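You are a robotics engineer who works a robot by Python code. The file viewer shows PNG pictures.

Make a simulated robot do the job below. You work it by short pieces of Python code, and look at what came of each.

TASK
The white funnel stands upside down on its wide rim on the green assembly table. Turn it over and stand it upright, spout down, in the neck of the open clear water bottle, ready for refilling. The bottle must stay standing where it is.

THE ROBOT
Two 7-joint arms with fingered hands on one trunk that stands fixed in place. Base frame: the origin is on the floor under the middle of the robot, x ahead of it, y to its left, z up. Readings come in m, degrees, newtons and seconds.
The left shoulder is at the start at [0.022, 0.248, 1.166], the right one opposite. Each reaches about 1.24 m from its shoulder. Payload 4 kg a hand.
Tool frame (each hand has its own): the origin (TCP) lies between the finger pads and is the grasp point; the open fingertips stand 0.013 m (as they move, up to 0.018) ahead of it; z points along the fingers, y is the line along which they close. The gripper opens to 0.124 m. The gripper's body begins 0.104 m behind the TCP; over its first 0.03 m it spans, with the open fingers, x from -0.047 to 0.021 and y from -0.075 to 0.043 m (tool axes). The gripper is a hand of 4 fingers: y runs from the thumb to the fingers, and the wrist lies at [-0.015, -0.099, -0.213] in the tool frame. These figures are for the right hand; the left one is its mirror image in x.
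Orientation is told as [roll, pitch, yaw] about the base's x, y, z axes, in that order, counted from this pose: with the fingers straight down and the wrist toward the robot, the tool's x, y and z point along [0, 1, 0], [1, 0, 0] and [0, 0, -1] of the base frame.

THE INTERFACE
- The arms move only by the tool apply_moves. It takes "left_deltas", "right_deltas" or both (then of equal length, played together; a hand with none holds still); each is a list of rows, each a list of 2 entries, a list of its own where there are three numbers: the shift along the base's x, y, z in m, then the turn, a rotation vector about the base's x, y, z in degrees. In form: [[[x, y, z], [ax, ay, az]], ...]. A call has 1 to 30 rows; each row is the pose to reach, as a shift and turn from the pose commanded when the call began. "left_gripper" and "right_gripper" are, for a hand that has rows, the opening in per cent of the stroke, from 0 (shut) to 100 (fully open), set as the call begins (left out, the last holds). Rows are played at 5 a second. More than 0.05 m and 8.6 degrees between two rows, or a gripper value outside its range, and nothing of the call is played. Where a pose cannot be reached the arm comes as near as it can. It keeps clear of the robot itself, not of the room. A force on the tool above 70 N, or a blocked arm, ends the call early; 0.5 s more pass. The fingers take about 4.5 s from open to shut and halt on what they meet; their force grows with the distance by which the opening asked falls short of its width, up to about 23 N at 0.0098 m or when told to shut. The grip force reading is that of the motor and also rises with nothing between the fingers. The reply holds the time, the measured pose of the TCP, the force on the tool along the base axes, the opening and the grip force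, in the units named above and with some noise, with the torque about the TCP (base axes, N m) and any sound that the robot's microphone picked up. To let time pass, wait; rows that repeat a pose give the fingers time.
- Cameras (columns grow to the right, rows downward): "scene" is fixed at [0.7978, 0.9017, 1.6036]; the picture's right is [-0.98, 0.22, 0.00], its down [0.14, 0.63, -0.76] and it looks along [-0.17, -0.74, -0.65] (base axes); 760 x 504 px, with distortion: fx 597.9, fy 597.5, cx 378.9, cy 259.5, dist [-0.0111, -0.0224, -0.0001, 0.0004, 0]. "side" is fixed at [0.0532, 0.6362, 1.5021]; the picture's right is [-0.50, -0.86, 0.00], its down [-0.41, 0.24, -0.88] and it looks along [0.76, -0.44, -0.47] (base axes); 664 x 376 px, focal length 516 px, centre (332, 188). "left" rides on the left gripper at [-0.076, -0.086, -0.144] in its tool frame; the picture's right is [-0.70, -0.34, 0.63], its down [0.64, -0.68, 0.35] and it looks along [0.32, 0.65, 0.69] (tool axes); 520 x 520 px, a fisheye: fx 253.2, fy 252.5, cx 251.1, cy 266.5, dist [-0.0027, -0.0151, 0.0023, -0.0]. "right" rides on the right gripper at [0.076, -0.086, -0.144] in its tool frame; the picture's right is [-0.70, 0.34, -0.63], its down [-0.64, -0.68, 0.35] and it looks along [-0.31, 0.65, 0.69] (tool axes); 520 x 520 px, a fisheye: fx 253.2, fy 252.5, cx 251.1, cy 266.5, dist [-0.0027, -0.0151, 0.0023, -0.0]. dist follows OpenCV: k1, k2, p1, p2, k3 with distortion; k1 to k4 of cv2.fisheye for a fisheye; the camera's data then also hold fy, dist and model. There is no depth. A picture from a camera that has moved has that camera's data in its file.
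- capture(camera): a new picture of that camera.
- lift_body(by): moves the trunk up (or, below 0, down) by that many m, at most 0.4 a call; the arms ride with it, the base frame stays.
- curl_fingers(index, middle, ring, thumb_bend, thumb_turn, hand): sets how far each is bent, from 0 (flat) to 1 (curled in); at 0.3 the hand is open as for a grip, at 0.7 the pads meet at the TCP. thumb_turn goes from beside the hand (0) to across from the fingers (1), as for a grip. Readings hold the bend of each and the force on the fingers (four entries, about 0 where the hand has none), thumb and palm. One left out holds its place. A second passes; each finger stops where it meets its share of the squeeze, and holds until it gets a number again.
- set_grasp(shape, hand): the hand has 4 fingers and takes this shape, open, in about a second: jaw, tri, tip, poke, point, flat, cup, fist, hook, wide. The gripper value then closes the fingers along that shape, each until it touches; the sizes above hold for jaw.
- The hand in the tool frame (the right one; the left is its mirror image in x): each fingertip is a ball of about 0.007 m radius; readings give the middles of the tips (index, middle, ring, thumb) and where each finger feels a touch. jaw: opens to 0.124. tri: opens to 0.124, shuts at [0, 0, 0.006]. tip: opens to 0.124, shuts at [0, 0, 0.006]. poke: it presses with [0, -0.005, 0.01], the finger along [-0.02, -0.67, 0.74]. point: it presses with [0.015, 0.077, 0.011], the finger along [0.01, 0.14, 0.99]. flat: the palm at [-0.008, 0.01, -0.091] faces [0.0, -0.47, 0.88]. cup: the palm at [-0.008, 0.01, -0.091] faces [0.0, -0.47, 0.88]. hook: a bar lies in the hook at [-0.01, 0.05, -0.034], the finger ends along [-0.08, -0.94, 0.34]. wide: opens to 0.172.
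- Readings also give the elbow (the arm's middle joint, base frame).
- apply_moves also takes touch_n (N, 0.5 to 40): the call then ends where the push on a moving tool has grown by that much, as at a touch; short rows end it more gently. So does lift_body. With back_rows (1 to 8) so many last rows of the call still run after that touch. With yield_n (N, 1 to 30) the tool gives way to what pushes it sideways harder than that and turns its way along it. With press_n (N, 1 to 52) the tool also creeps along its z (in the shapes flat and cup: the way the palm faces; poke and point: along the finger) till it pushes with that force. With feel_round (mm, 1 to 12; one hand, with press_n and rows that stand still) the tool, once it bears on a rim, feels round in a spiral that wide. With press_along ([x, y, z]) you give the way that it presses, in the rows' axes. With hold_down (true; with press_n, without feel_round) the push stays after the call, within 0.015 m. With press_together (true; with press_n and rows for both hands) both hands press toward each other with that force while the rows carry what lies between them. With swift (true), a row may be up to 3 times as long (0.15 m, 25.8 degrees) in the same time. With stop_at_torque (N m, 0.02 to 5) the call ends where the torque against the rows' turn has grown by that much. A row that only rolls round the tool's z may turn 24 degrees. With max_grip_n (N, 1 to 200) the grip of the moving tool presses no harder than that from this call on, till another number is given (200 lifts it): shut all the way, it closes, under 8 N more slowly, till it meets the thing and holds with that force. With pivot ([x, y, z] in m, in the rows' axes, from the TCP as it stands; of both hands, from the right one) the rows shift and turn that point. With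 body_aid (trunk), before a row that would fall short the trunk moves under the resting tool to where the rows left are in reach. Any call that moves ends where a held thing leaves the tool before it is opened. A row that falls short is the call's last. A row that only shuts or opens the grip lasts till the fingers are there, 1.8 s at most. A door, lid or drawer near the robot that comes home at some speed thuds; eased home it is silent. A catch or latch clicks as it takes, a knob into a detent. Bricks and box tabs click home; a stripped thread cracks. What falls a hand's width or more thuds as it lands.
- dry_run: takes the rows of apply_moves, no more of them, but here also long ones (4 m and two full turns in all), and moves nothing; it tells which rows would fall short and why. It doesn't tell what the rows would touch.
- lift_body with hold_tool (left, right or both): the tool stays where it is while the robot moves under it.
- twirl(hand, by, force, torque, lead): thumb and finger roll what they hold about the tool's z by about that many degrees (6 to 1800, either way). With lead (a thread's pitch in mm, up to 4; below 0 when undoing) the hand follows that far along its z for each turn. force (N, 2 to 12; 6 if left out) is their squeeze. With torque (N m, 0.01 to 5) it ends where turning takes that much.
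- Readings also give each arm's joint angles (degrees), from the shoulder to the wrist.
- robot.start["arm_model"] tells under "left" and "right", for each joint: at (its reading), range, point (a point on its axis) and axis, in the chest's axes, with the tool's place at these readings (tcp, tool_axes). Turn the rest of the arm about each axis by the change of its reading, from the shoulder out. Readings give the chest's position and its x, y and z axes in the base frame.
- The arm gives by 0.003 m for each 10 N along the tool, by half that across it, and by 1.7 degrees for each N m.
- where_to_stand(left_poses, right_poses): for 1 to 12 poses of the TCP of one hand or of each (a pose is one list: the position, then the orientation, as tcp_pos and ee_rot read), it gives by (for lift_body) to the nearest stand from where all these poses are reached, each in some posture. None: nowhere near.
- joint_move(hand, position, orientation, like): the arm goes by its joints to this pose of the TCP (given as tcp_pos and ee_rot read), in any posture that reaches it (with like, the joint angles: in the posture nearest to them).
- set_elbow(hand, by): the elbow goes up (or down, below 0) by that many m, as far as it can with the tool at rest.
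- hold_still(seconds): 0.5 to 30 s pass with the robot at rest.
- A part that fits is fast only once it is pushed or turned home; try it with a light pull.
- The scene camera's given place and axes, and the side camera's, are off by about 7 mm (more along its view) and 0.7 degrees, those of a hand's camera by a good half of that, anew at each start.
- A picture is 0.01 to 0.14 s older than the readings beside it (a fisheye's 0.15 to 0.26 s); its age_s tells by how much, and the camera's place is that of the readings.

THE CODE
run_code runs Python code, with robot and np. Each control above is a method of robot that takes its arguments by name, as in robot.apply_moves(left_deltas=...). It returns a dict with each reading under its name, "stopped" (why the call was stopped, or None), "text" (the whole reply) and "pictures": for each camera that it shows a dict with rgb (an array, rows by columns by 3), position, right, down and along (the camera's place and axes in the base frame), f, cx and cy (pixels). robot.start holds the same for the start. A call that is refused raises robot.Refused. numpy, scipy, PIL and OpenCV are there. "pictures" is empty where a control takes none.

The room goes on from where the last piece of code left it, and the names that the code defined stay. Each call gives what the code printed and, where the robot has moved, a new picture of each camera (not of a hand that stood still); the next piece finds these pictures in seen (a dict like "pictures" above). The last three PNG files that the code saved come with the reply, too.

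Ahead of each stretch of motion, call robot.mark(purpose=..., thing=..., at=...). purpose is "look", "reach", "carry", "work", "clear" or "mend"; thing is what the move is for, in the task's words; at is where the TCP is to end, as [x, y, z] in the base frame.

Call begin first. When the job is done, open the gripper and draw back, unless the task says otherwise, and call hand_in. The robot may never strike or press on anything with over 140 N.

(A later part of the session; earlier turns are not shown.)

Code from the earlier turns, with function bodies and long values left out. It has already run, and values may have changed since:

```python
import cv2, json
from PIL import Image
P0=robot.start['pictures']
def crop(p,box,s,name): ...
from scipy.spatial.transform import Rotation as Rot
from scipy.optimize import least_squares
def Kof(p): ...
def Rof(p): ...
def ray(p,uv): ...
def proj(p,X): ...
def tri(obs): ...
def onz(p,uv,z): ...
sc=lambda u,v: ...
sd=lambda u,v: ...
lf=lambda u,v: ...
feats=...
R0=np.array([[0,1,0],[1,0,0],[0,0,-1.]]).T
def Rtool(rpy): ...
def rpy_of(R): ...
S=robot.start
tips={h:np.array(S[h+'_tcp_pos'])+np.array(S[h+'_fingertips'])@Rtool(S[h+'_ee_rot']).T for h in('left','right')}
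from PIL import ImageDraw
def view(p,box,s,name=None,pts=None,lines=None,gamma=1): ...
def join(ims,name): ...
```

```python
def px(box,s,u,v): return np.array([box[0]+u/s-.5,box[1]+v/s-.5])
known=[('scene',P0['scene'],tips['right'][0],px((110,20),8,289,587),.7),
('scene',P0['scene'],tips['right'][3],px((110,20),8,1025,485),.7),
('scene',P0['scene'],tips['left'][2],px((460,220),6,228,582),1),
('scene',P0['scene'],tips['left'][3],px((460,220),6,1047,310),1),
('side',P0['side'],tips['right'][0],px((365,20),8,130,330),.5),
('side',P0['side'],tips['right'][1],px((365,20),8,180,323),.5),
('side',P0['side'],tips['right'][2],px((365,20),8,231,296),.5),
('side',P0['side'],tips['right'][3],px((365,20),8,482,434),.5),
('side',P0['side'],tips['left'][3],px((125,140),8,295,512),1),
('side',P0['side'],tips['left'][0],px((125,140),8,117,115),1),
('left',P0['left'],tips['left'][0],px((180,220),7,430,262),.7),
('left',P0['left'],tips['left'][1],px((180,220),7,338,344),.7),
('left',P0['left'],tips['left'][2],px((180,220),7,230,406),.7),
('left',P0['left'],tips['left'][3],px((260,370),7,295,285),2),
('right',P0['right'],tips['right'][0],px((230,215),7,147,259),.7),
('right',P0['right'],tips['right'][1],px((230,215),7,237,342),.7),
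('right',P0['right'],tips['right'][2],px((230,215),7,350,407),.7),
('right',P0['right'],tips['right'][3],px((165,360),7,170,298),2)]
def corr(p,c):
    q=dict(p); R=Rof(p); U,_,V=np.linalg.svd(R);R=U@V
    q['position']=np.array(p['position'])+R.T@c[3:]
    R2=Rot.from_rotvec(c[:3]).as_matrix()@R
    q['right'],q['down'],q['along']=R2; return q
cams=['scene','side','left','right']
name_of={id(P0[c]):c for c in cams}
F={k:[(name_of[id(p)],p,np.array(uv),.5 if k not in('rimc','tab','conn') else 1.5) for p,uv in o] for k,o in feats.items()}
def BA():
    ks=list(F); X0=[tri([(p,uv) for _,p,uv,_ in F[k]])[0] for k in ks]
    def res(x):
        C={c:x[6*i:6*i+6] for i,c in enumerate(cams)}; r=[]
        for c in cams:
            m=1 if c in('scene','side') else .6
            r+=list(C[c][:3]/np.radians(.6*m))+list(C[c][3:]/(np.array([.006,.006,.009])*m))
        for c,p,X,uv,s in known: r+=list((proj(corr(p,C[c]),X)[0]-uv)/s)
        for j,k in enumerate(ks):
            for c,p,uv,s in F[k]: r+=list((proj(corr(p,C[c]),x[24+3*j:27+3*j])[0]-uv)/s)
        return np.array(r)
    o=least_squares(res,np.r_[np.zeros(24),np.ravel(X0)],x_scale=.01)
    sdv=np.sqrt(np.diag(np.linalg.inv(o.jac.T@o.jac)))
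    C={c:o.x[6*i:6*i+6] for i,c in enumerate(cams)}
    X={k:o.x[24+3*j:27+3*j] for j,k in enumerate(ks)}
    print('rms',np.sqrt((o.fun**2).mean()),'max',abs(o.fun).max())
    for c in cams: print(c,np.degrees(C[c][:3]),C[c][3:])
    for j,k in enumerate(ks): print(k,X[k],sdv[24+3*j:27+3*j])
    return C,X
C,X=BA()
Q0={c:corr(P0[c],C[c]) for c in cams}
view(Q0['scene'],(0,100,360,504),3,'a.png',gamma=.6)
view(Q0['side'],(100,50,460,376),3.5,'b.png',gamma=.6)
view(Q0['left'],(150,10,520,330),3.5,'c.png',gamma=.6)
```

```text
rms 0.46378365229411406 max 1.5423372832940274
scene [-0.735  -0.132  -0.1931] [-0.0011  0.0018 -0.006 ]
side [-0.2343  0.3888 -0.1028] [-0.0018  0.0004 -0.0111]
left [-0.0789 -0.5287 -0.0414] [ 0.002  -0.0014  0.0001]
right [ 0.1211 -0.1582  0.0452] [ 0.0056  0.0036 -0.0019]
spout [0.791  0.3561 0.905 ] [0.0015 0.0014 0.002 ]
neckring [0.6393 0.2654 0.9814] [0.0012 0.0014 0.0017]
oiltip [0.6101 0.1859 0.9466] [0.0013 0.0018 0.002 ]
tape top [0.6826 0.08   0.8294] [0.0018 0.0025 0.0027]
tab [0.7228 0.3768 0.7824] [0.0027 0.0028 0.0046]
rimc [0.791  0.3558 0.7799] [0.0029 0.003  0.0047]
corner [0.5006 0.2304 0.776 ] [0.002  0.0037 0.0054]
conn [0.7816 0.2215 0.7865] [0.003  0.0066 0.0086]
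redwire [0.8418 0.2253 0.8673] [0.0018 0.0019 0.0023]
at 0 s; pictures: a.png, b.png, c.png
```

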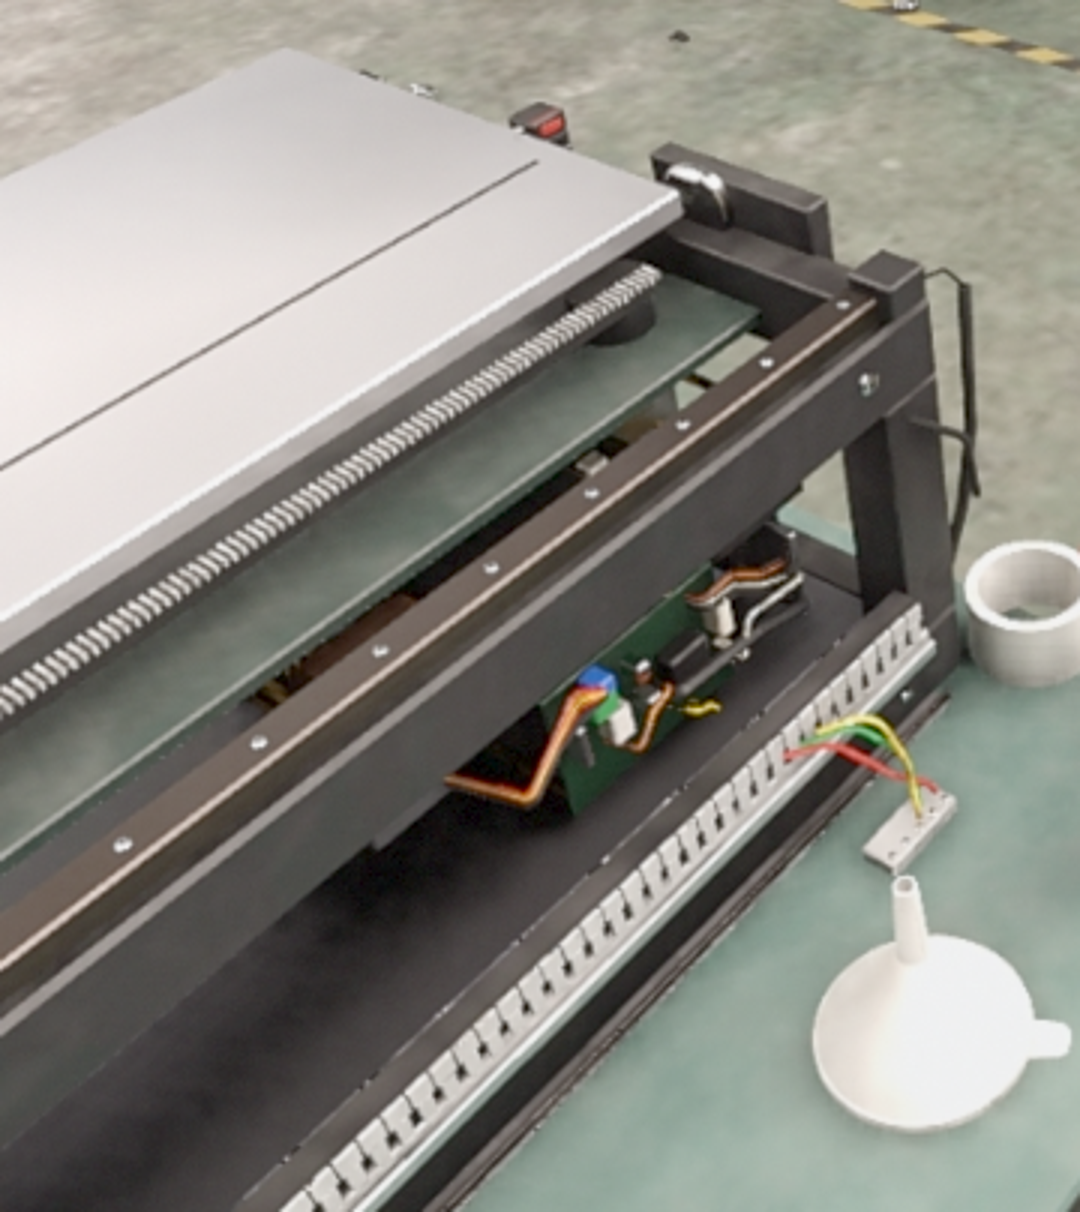

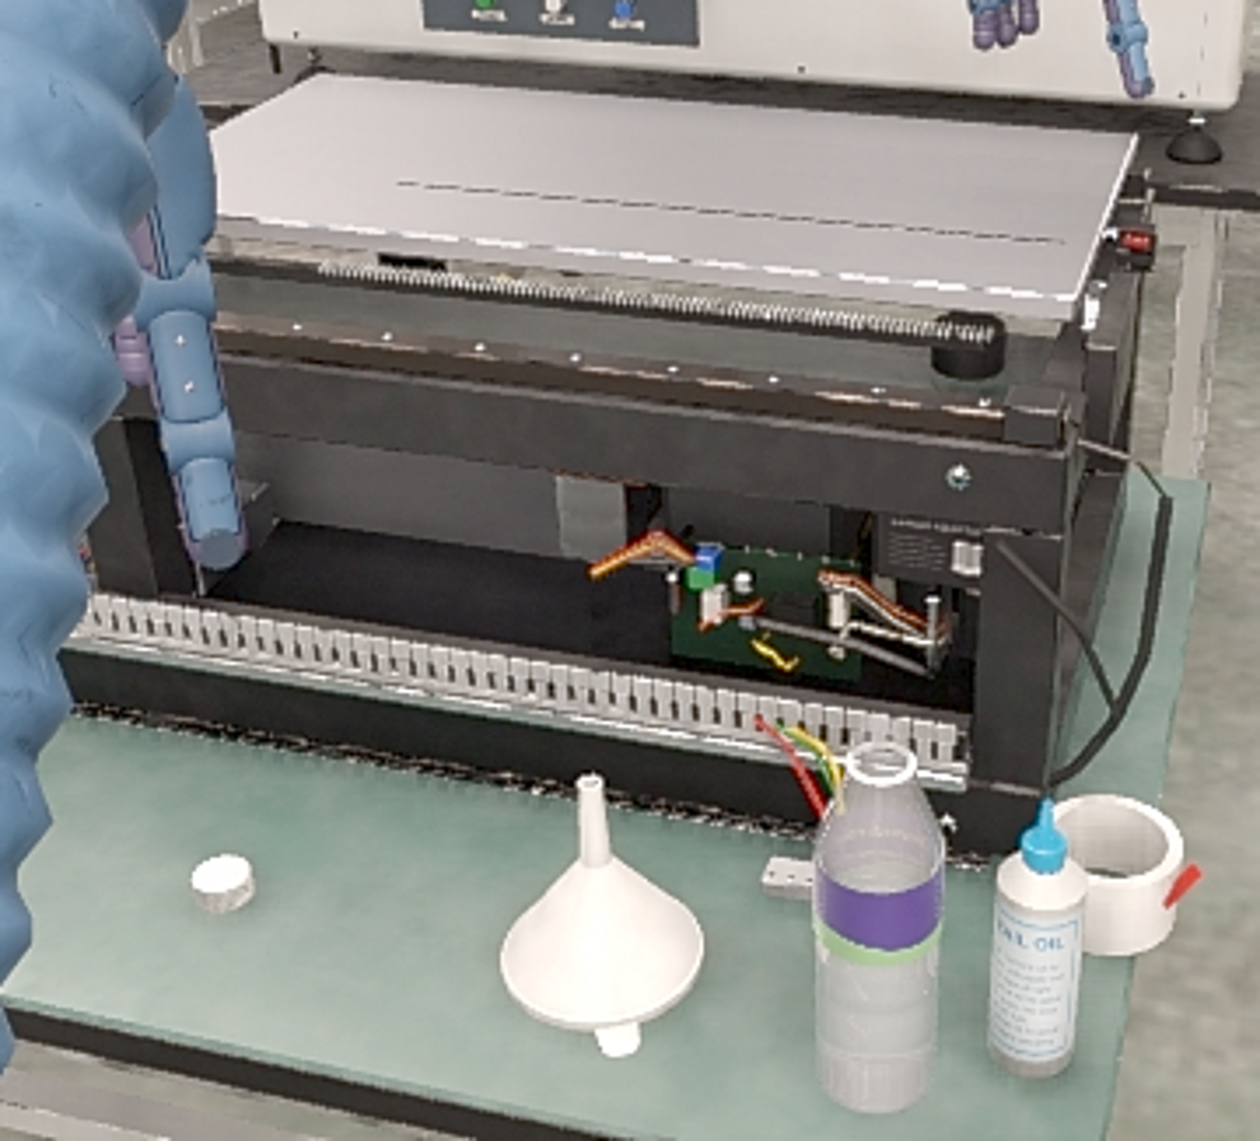

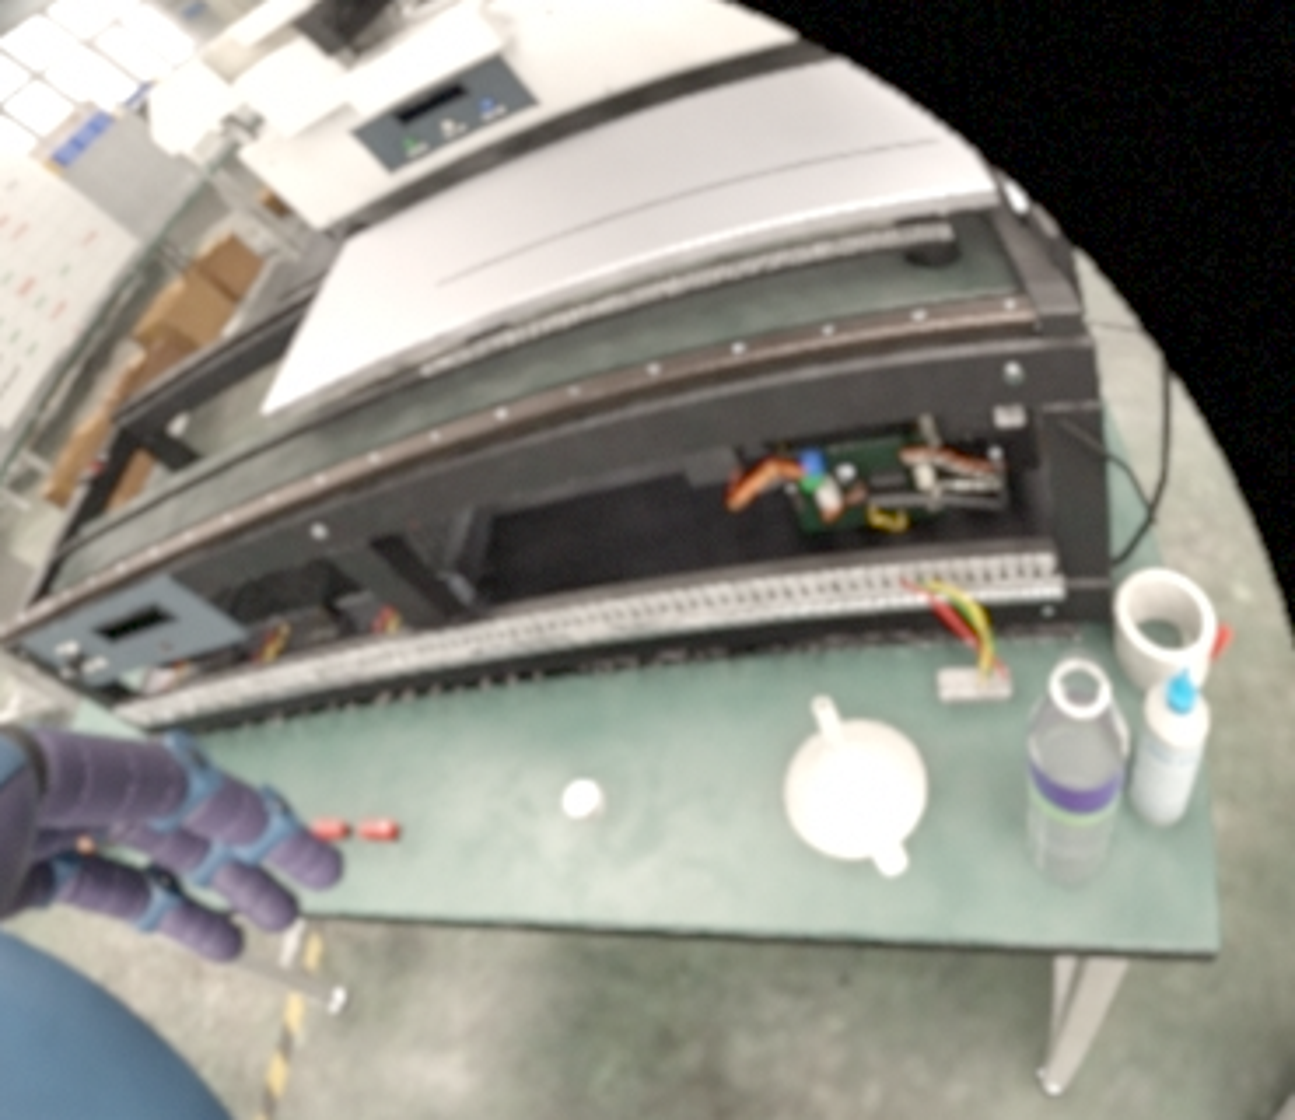

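```python
A=lambda u,v,s=.5:('scene',P0['scene'],px((0,100),3,u,v),s)
B=lambda u,v,s=.5:('side',P0['side'],px((100,50),3.5,u,v),s)
L=lambda u,v,s=.5:('left',P0['left'],px((150,10),3.5,u,v),s)
Rr=lambda u,v,s=.6:('right',P0['right'],px((0,0),3,u,v),s)
F.update({'s1':[A(843,304),B(986,402),L(1010,304),Rr(84,1041)],
's2':[A(767,362),B(878,390),L(919,315),Rr(69,877)],
's3':[A(683,425),B(773,380),L(828,330),Rr(72,727)],
's4':[A(591,493),B(672,369),L(739,347),Rr(88,598)],
's5':[A(491,568),B(575,357),L(654,368),Rr(111,493)],
's6':[A(380,651),B(480,346),L(575,390),Rr(136,407)],
's7':[A(259,743),B(387,336),L(501,413),Rr(161,339)],
's8':[A(123,845),B(296,327),L(435,435),Rr(185,283)],
'slot':[A(538,161,1),B(1064,242,1),L(938,141,1),Rr(632,987,1)],
'plate_c':[A(682,190,1),B(1076,299,1),Rr(450,1070,1)],
'plate_far':[A(287,47,1),B(1137,135,1)],
'bolt':[A(868,382),B(958,476),L(1013,373)],
'cap':[B(222,874,1),L(581,796,1)],
'bolt2':[A(907,696),B(948,823),L(1048,611)]})
C,X=BA()
def avg(cam,n=8):
    ps=[robot.capture(camera=cam)['pictures'][cam] for _ in range(n)]
    p=dict(ps[0]); p['rgb']=np.mean([np.array(q['rgb'],float) for q in ps],0).round().astype('uint8')
    for k in('position','right','down','along'): p[k]=np.mean([q[k] for q in ps],0)
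    return p
PA={c:avg(c) for c in('scene','side','left')}
Q0={c:corr(PA[c],C[c]) for c in PA}
print(onz(Q0['left'],px((150,10),3.5,310,913),.78),onz(Q0['left'],px((150,10),3.5,1215,945),.78),onz(Q0['side'],px((100,50),3.5,10,1000),.78))
join([view(Q0['scene'],(262,385,362,485),6),view(Q0['side'],(225,262,325,362),6)],'a.png')
join([view(Q0['scene'],(368,275,412,325),10),view(Q0['side'],(330,250,374,300),10),view(Q0['left'],(436,185,480,235),10)],'b.png')
```

```text
rms 0.39747002148004895 max 1.5788793188379928
scene [-0.7638 -0.1821 -0.1661] [-0.0016  0.002  -0.0061]
side [-0.1797  0.3446  0.0051] [-0.0023 -0.0004 -0.0111]
left [-0.1851 -0.5217 -0.1357] [ 0.0021 -0.001  -0.0003]
right [ 0.1552 -0.1463 -0.1523] [ 0.0057  0.0034 -0.0018]
spout [0.7907 0.3557 0.9046] [0.0012 0.0011 0.0015]
neckring [0.6388 0.2652 0.9814] [0.001  0.0011 0.0013]
oiltip [0.6095 0.1858 0.9467] [0.0011 0.0014 0.0015]
tape top [0.6819 0.0796 0.8295] [0.0015 0.0019 0.002 ]
tab [0.7223 0.3764 0.782 ] [0.0024 0.0026 0.0041]
rimc [0.7906 0.3553 0.7794] [0.0026 0.0028 0.0042]
corner [0.5    0.2308 0.7767] [0.0018 0.003  0.0042]
conn [0.781  0.2211 0.7862] [0.0028 0.0065 0.0083]
redwire [0.8414 0.2248 0.8669] [0.0014 0.0014 0.0017]
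s1 [0.7777 0.1139 1.0801] [0.0008 0.0009 0.0009]
s2 [0.82   0.1565 1.0798] [0.0008 0.0008 0.0009]
s3 [0.8625 0.1994 1.0794] [0.0009 0.0008 0.0009]
s4 [0.9051 0.242  1.0797] [0.0009 0.0008 0.0009]
s5 [0.9474 0.2842 1.0798] [0.001  0.0008 0.001 ]
s6 [0.99   0.3265 1.0798] [0.0011 0.0009 0.0011]
s7 [1.0321 0.369  1.0797] [0.0011 0.0009 0.0013]
s8 [1.0748 0.4112 1.0794] [0.0012 0.0009 0.0014]
slot [ 0.9355 -0.0576  1.0898] [0.0015 0.0018 0.0019]
plate_c [ 0.8569 -0.0068  1.0889] [0.0012 0.0014 0.0019]
plate_far [ 1.0994 -0.2516  1.0876] [0.003  0.0051 0.0028]
bolt [0.7707 0.1347 1.0429] [0.001  0.0013 0.0012]
cap [0.9579 0.5289 0.7924] [0.0102 0.0021 0.0094]
bolt2 [0.7698 0.1321 0.8016] [0.0016 0.0018 0.002 ]
[1.0913 0.8252 0.78  ] [0.5039 0.2316 0.78  ] [0.9255 0.6561 0.78  ]
at 0 s; pictures: a.png, b.png
```

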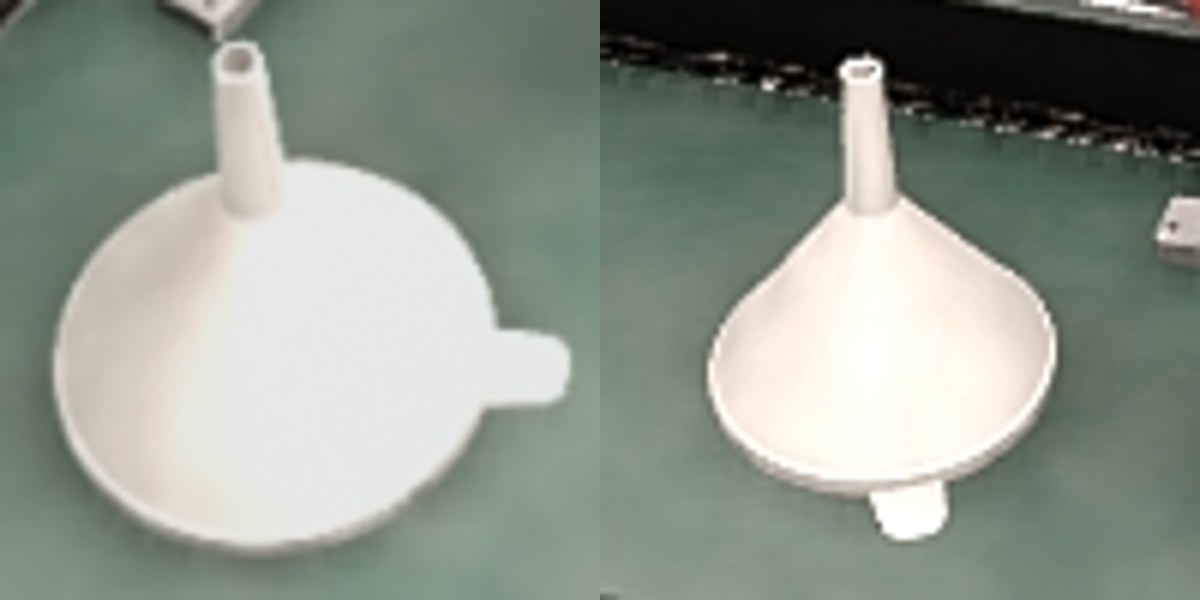

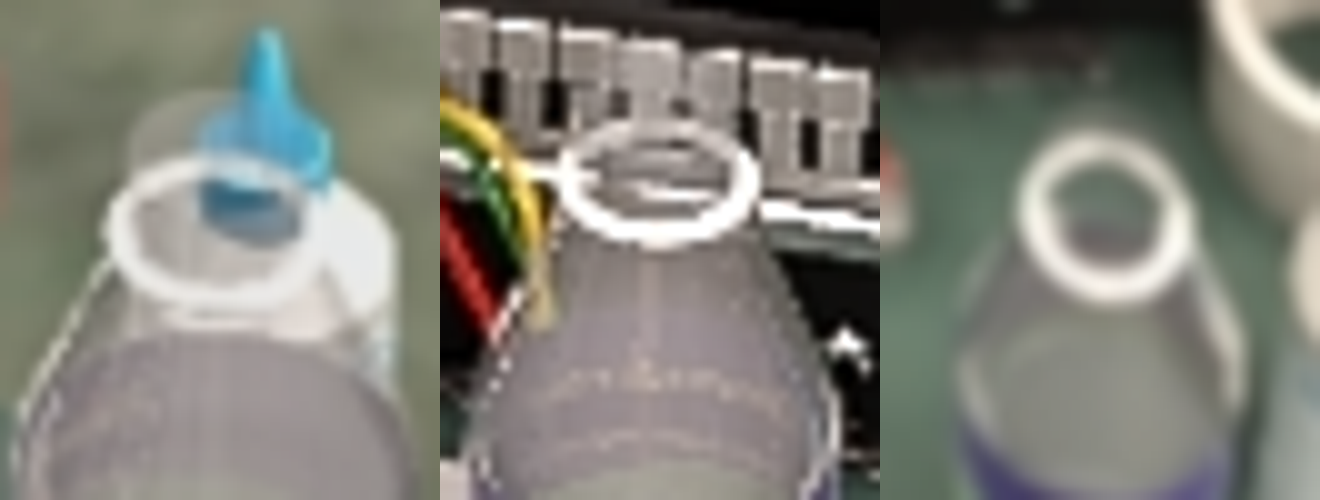

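```python
def circ(c,r,n=(0,0,1),N=48):
    n=np.array(n,float);n/=np.linalg.norm(n);a=np.cross(n,[1,0.1,0.2]);a/=np.linalg.norm(a);b=np.cross(n,a)
    t=np.linspace(0,2*np.pi,N+1)[:,None];return np.array(c)+r*(np.cos(t)*a+np.sin(t)*b)
fx,fy=0.7907,0.3556
prof=[(0.780,0.0565),(0.788,0.0565),(0.856,0.0085),(0.9046,0.006)]
Ls=[circ((fx,fy,z),r) for z,r in prof]
join([view(Q0['scene'],(262,385,362,485),6,lines=Ls),view(Q0['side'],(225,262,325,362),6,lines=Ls)],'a.png')
bx,by=0.6388,0.2652
Lb=[circ((bx,by,z),r) for z,r in[(0.9814,0.0165),(0.996,0.0135),(0.78,0.032),(0.93,.032)]]
join([view(Q0['scene'],(368,275,412,325),10,lines=Lb),view(Q0['side'],(330,250,374,300),10,lines=Lb),view(Q0['left'],(436,185,480,235),10,lines=Lb)],'b.png')
join([view(Q0['scene'],(360,275,420,405),6,lines=Lb),view(Q0['side'],(320,246,380,376),6,lines=Lb),view(Q0['left'],(360,185,490,275),6,lines=Lb+Ls)],'c.png')
```

```text
at 0 s; pictures: a.png, b.png, c.png
```

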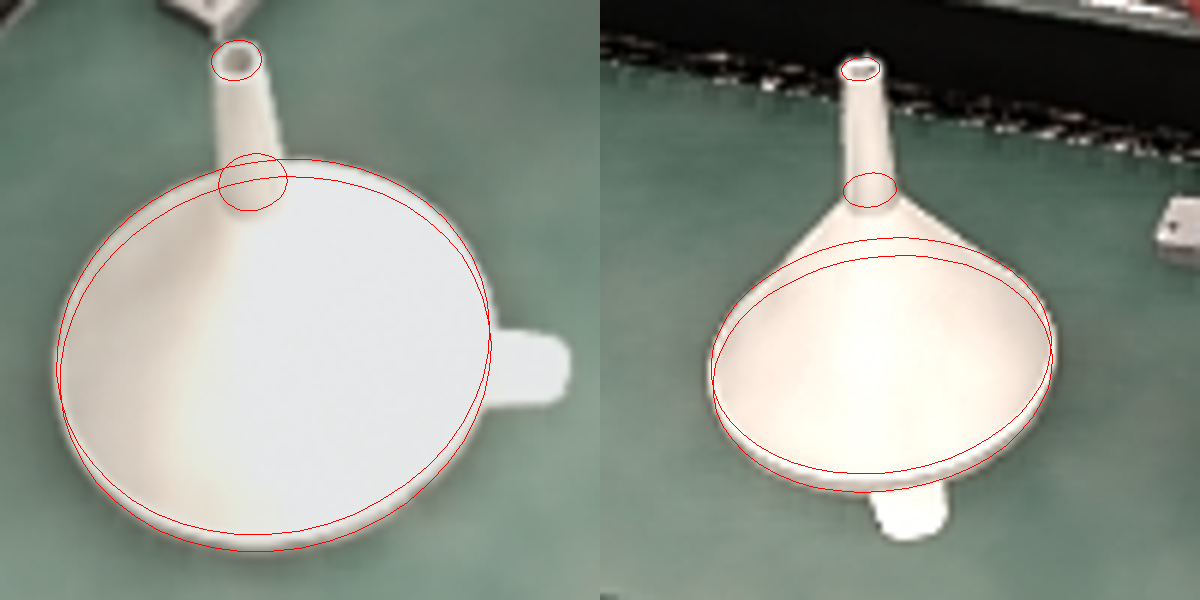

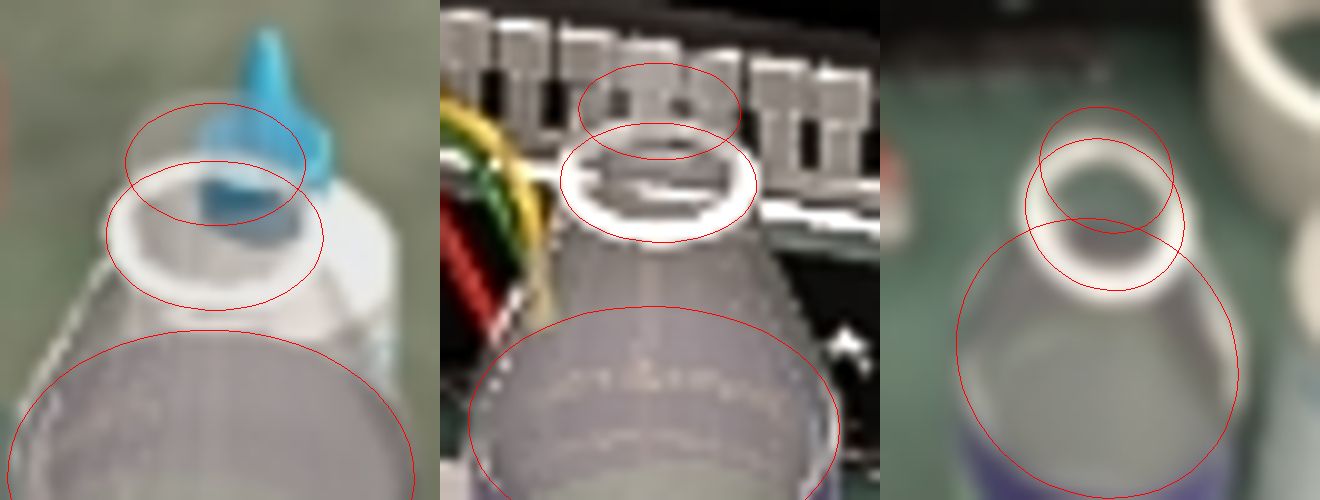

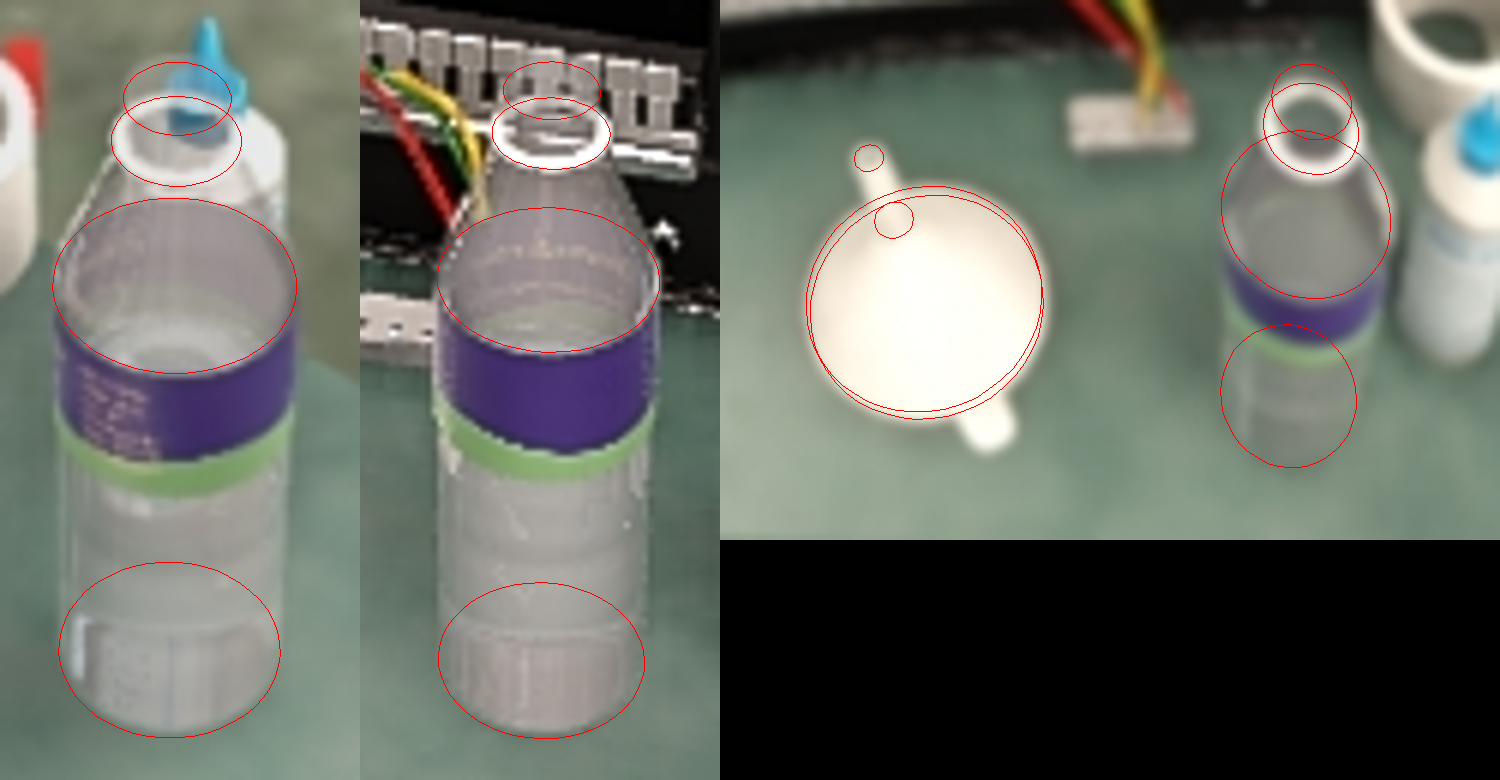

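```python
join([view(Q0['scene'],(620,400,760,504),5),view(Q0['left'],(300,380,480,520),4)],'a.png')
print('table2',tri([(Q0['scene'],(655,478)),(Q0['left'],(451,434))]),onz(Q0['scene'],(655,478),.78),onz(Q0['left'],(451,434),.78),onz(Q0['left'],(320,410),.78),onz(Q0['left'],(440,470),.78))
AM=S['arm_model']['left']; CH=np.array(S['chest axes']).T; CP=np.array(S['chest position'])
def fk(q):
    R=np.eye(3);t=np.zeros(3);pts=[];axs=[]
    for i in range(7):
        a=np.array(AM['axis'][i]);a/=np.linalg.norm(a);p=np.array(AM['point'][i])
        pts.append(CP+CH@(R@p+t));axs.append(CH@R@a)
        Ri=Rot.from_rotvec(a*np.radians(q[i]-AM['at'][i])).as_matrix()
        t=R@(p-Ri@p)+t;R=R@Ri
    return CP+CH@(R@np.array(AM['tcp'])+t),CH@R@np.array(AM['tool_axes']).T,np.array(pts),np.array(axs)
print(fk(AM['at']))
def ik(q,p,R):
    q=np.array(q,float)
    for _ in range(40):
        t,Rt,pts,axs=fk(q)
        e=np.r_[p-t,Rot.from_matrix(R@Rt.T).as_rotvec()]
        if abs(e).max()<1e-5:break
        J=np.vstack([np.cross(axs,t-pts).T,axs.T])
        q+=np.degrees(J.T@np.linalg.solve(J@J.T+1e-5*np.eye(6),e))
    return q
def Rside(az,up):
    z=np.array([np.cos(np.radians(az)),np.sin(np.radians(az)),0]);x=np.array([0,0,1. if up else -1.]);return np.array([x,np.cross(z,x),z]).T
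def rows_of(poses,p0,Rc): return [[(p-p0).tolist(),Rot.from_matrix(R@Rc.T).as_rotvec(degrees=True).tolist()] for p,R in poses]
def slerp(Ra,Rb,s): return Rot.from_rotvec(s*Rot.from_matrix(Rb@Ra.T).as_rotvec()).as_matrix()@Ra
pS=np.array(S['left_tcp_pos']);RS=Rtool(S['left_ee_rot'])
for az in(-70,-55,-40):
    Rg=Rside(az,False);pg=np.array([fx,fy,.866]);q=AM['at']
    poses=[(pS+(pg-pS)*s,slerp(RS,Rg,s)) for s in np.linspace(0,1,21)[1:]]
    for p,R in poses:q=ik(q,p,R)
    print(az,rpy_of(Rg),np.degrees(Rot.from_matrix(Rg@RS.T).magnitude()),q.round(),fk(q)[2][[3,5]])
    d=robot.dry_run(left_deltas=rows_of(poses,pS,RS));print(d['text'])
print(d.keys())
```

```text
table2 (array([0.2833, 0.5271, 0.77  ]), [[-0.9, -0.1], [-0.1, 0.5]]) [0.2883 0.5322 0.78  ] [0.2874 0.526  0.78  ] [0.526 0.781 0.78 ] [0.2133 0.5847 0.78  ]
(array([0.5576, 0.5665, 1.2729]), array([[-0.0007,  1.    ,  0.0039],
       [ 1.    ,  0.0007,  0.0024],
       [ 0.0024,  0.0039, -0.9999]]), array([[0.0224, 0.1625, 1.1651],
       [0.0224, 0.2478, 1.1651],
       [0.0653, 0.3961, 1.143 ],
       [0.1896, 0.7394, 1.1187],
       [0.2873, 0.7102, 1.2392],
       [0.4577, 0.5809, 1.4857],
       [0.491 , 0.5811, 1.442 ]]), array([[ 0.0002, -1.    , -0.    ],
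       [ 0.4585,  0.0001,  0.8887],
       [-0.2754, -0.9508,  0.1421],
       [ 0.7039, -0.3001, -0.6437],
       [-0.5218,  0.3963, -0.7554],
       [-0.3275, -0.9108, -0.2515],
       [-0.605 , -0.0024,  0.7962]]))
-70 [-90.   0.  20.] 91.64806387179684 [ 16.  26.   6.  95.  91. -41.  31.] [[0.1633 0.4804 0.7204]
 [0.6247 0.5221 0.851 ]]
every row is in reach
left fingertips at the last pose, as now bent (base frame): [[0.856, 0.373, 0.877], [0.856, 0.373, 0.86], [0.855, 0.378, 0.843], [0.725, 0.329, 0.869]]
-55 [-90.   0.  35.] 95.12550275974846 [ 12.  25.   4. 102.  65. -27.  54.] [[0.1285 0.4696 0.7054]
 [0.5873 0.4734 0.851 ]]
every row is in reach
left fingertips at the last pose, as now bent (base frame): [[0.849, 0.389, 0.877], [0.849, 0.389, 0.86], [0.847, 0.394, 0.843], [0.734, 0.313, 0.869]]
-40 [-90.   0.  50.] 100.24406326737123 [ 10.  14.   8. 108.  29. -27.  77.] [[0.1191 0.3802 0.6703]
 [0.5637 0.4168 0.851 ]]
every row is in reach
left fingertips at the last pose, as now bent (base frame): [[0.838, 0.403, 0.877], [0.838, 0.403, 0.86], [0.834, 0.407, 0.843], [0.746, 0.3, 0.869]]
dict_keys(['stopped', 'text', 'every row is in reach', 'left fingertips at the last pose, as now bent (base frame)', 'pictures'])
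at 0 s; pictures: scene, side, a.png
```

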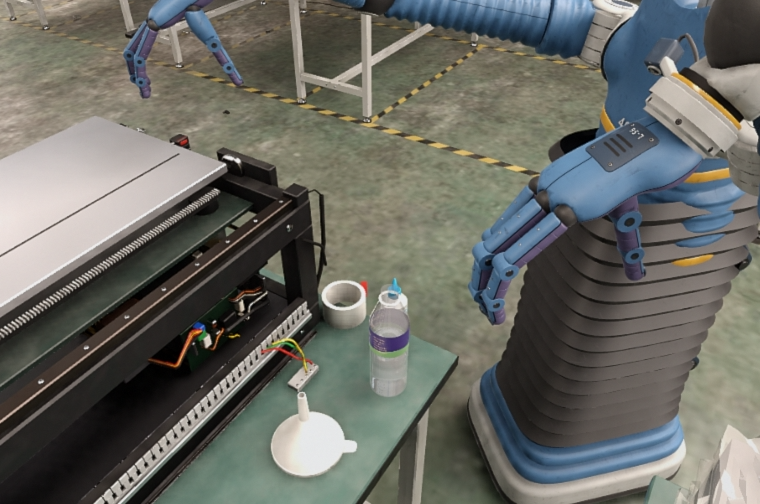

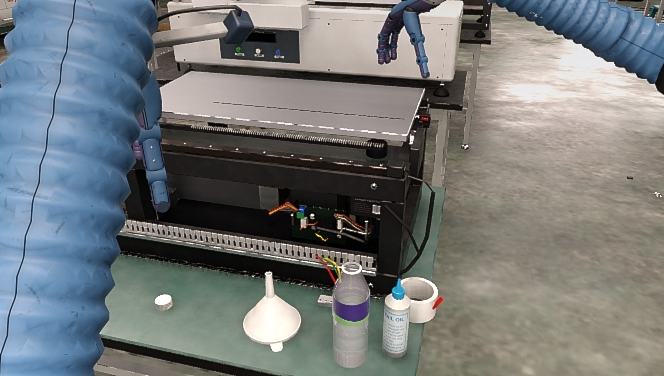

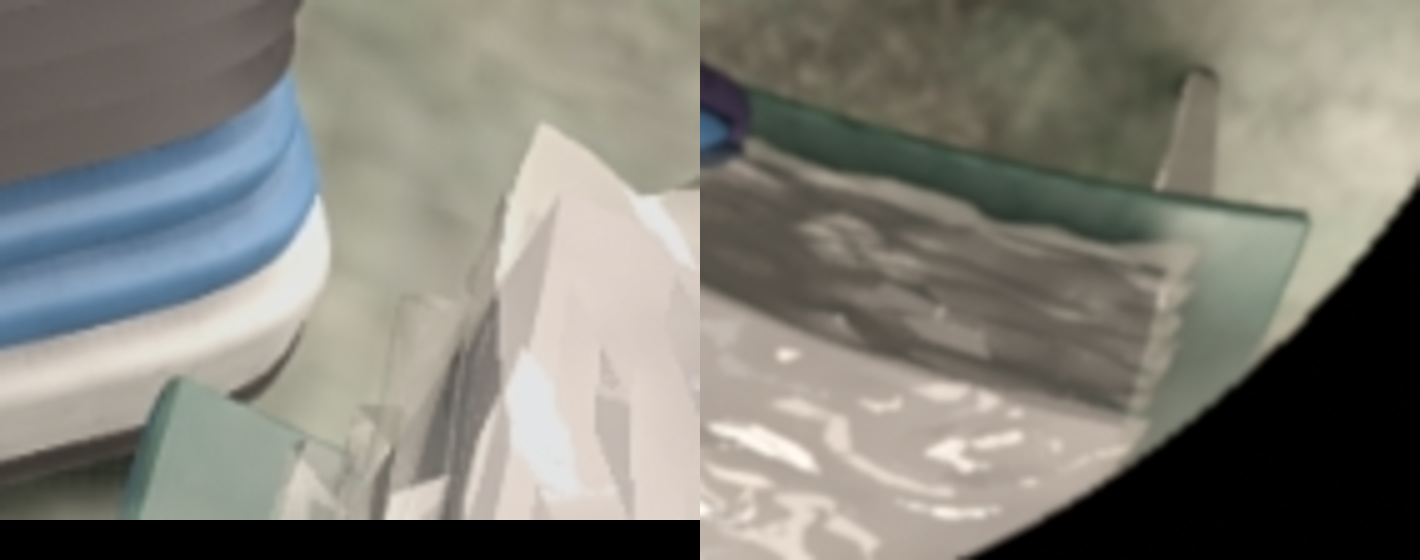

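```python
print(tri([(Q0['scene'],(727.7,424.1)),(Q0['left'],(410,485))]))
print('base corner',onz(Q0['left'],(423,441),.78),onz(Q0['left'],(312,415),.78),onz(Q0['scene'],(680,488),.78))
# top-down rectified views from left cam
def rect(p,z,x0,x1,y0,y1,s=700):
    xs=np.linspace(x1,x0,int((x1-x0)*s));ys=np.linspace(y1,y0,int((y1-y0)*s))
    G=np.stack(list(np.meshgrid(xs,ys,indexing='ij'))+[np.full((len(xs),len(ys)),z)],-1)
    uv=proj(p,G.reshape(-1,3)).reshape(len(xs),len(ys),2).astype('float32')
    im=Image.fromarray(cv2.remap(p['rgb'],uv[...,0],uv[...,1],cv2.INTER_CUBIC));d=ImageDraw.Draw(im)
    for x in np.arange(np.ceil(x0*10)/10,x1,.1):
        d.line((0,(x1-x)*s,im.width,(x1-x)*s),fill=(255,255,0));d.text((2,(x1-x)*s),'x%.1f'%x,fill=(255,0,0))
    for y in np.arange(np.ceil(y0*10)/10,y1,.1):
        d.line(((y1-y)*s,0,(y1-y)*s,im.height),fill=(255,255,0));d.text(((y1-y)*s+2,2),'y%.1f'%y,fill=(255,0,0))
    return im
rect(Q0['left'],.78,-.1,1.2,0,1.4).save('a.png')
view(Q0['left'],(100,330,480,520),3.5,'b.png')
view(Q0['side'],(60,300,340,376),4,'c.png')
```

```text
(array([0.3149, 0.599 , 1.0188]), [[-0.0, 0.0], [-0.0, 0.0]])
base corner [0.3144 0.5899 0.78  ] [0.524 0.808 0.78 ] [0.2609 0.5555 0.78  ]
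at 0 s; pictures: a.png, b.png, c.png
```

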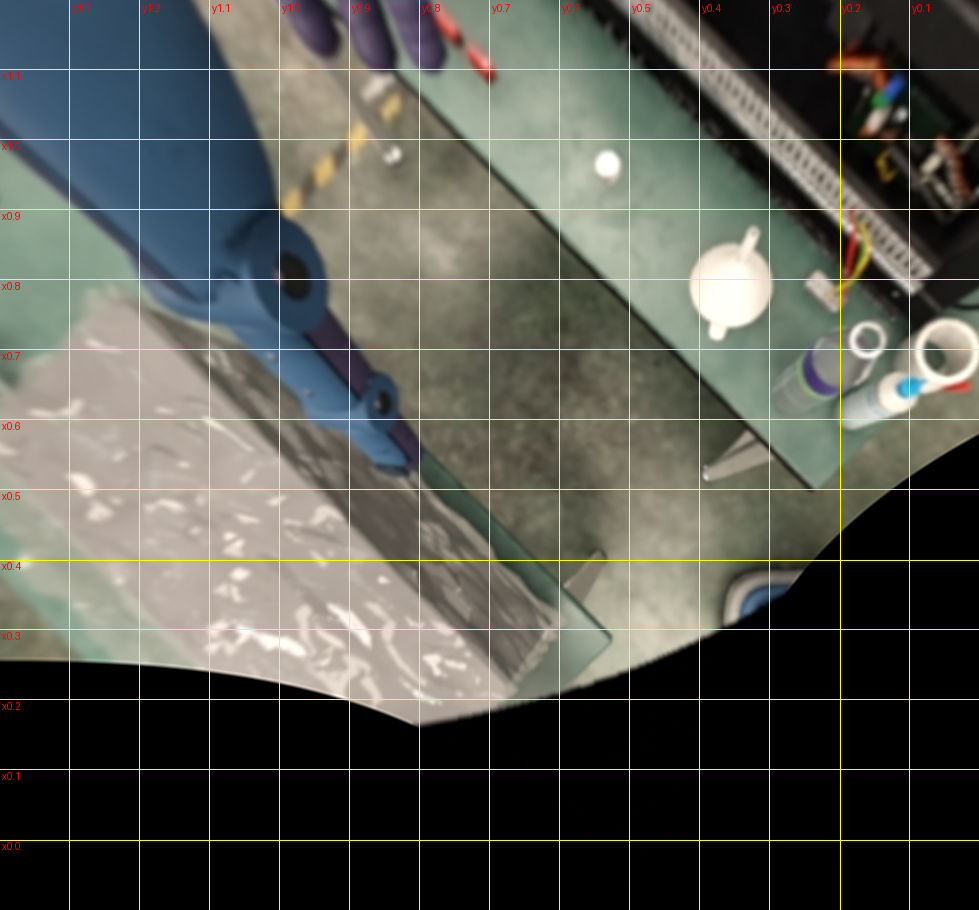

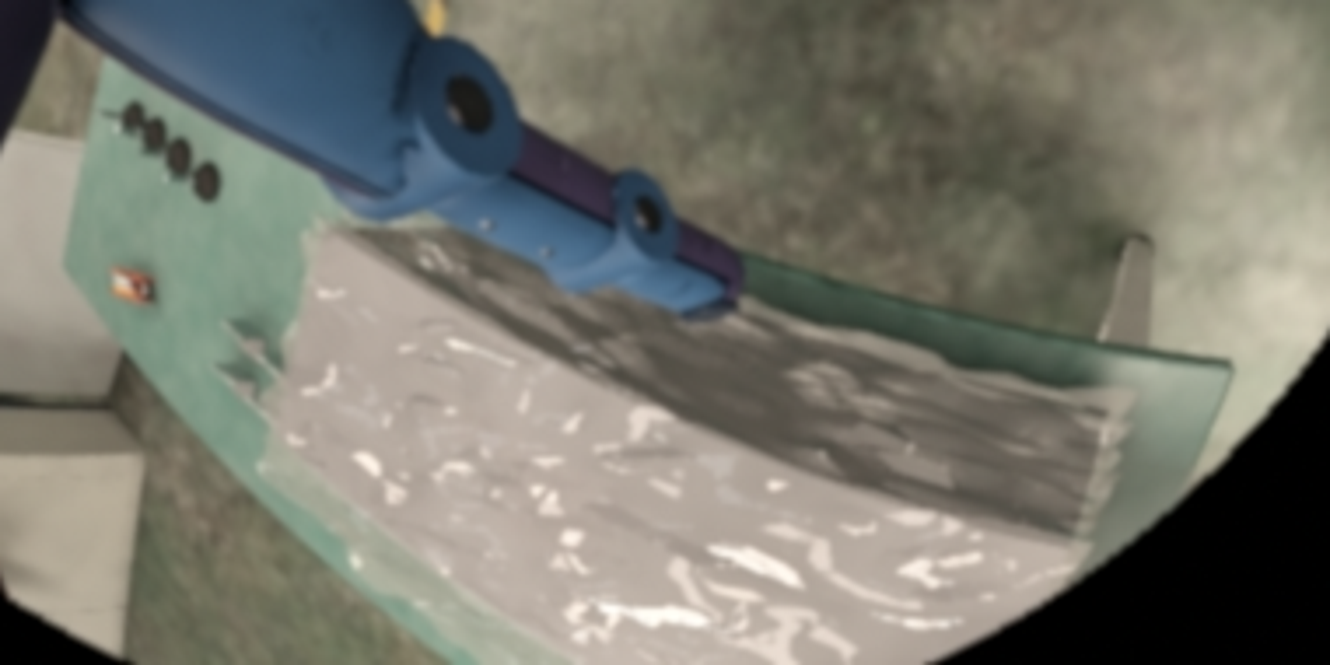

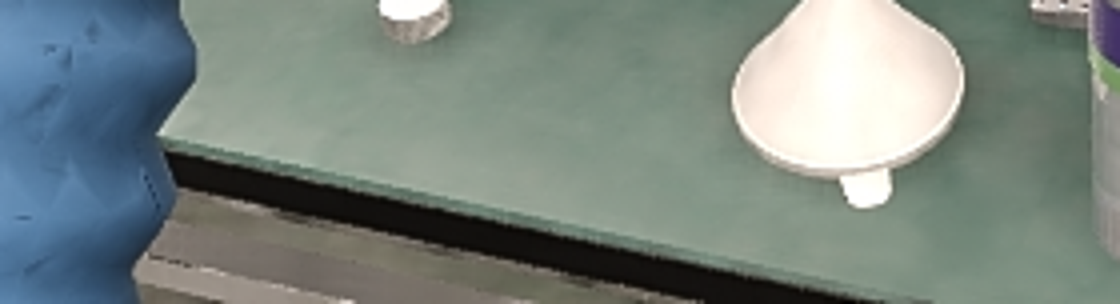

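```python
U=np.array([1,1,0])/2**.5;N=np.array([1,-1,0])/2**.5
def dbox(Pn,u0,u1,n0,n1,z0,z1):
    Pn=np.atleast_2d(Pn);c=np.stack([Pn@U,Pn@N,Pn[:,2]],1)
    return np.linalg.norm(np.maximum(np.maximum([u0,n0,z0]-c,c-[u1,n1,z1]),0),axis=1)
def seg(a,b,n=15): return a+(b-a)*np.linspace(0,1,n)[:,None]
def clear(q):
    t,R,pts,ax=fk(q);Pn=np.vstack([seg(pts[1],pts[3]),seg(pts[3],pts[4],6),seg(pts[4],pts[5])])
    return min(dbox(Pn,.64,1.5,-.6,-.195,0,1.025).min(),dbox(Pn,.575,2,-.8,-.17,0,.78).min())
def swivel(q):
    _,_,pts,_=fk(q);a=pts[5]-pts[1];a/=np.linalg.norm(a);o=np.cross([0,0,1],a);o/=np.linalg.norm(o);up=np.cross(a,o);e=pts[3]-pts[1]
    return np.degrees(np.arctan2(e@up,e@o))
lo,hi=np.array(AM['range']).T
def iks(q0,p,R,sw):
    def r(q):
        t,Rt,_,_=fk(q);return np.r_[(t-p)*3,Rot.from_matrix(R@Rt.T).as_rotvec(),np.radians(swivel(q)-sw)]
    o=least_squares(r,q0);return o.x
q0=np.array(AM['at']);print('now',swivel(q0),clear(q0))
for az in(-70,-55,-40):
  for sw in(45,60):
    Rg=Rside(az,False);pg=np.array([fx,fy,.866]);q=q0
    for s in np.linspace(0,1,9)[1:]: q=iks(q,pS+(pg-pS)*s,slerp(RS,Rg,s),swivel(q0)+(sw-swivel(q0))*s)
    print(az,sw,q.round(),fk(q)[2][3],'clear %.3f'%clear(q),'path %.3f'%min(clear(q0+(q-q0)*s) for s in np.linspace(0,1,21)))
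  for sw in(-80,-95):
    q=q0
    for s in np.linspace(0,1,9)[1:]: q=iks(q,pS+(pg-pS)*s,slerp(RS,Rg,s),swivel(q0)+(sw-swivel(q0))*s)
    print(az,sw,q.round(),fk(q)[2][3],'clear %.3f'%clear(q),'path %.3f'%min(clear(q0+(q-q0)*s) for s in np.linspace(0,1,21)))
```

```text
now -41.76438847274544 0.09374225999999997
-70 45 [ 108.   54. -152.   95.  277.  -50.  -89.] [0.3402 0.6581 1.2147] clear 0.096 path 0.094
-70 60 [ 114.   44. -167.   95.  285.  -61.  -87.] [0.3907 0.6033 1.2637] clear 0.155 path 0.092
-70 -80 [ 19.  15.  17.  95.  81. -53.  30.] [0.1901 0.3894 0.6923] clear 0.100 path 0.000
-70 -95 [ 23.   5.  27.  95.  73. -64.  27.] [0.2255 0.3075 0.6887] clear 0.166 path 0.000
-55 45 [-70. 127.  26. 102. 122.  55.  71.] [0.3432 0.6544 1.2243] clear 0.105 path 0.088
-55 60 [-65. 137.  12. 102. -53. -65. 259.] [0.3961 0.594  1.276 ] clear 0.167 path 0.091
-55 -80 [ 14.  12.  15. 102.  64. -39.  43.] [0.152  0.3679 0.6747] clear 0.119 path 0.000
-55 -95 [ 18.   2.  24. 102.  61. -50.  35.] [0.1856 0.2787 0.671 ] clear 0.181 path 0.000
-40 45 [-71. 130.  26. 108. -38. -67. 238.] [0.3632 0.637  1.2292] clear 0.128 path 0.089
-40 60 [-65. 141.  13. 108. -33. -75. 249.] [0.4149 0.5703 1.2822] clear 0.195 path 0.092
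-40 -80 [ 11.  10.  11. 108.  33. -29.  70.] [0.1252 0.3493 0.6642] clear 0.148 path 0.000
-40 -95 [ 14.  -1.  20. 108.  40. -37.  51.] [0.1529 0.2537 0.6604] clear 0.206 path 0.000
at 0 s; pictures: none, as the robot has not moved
```

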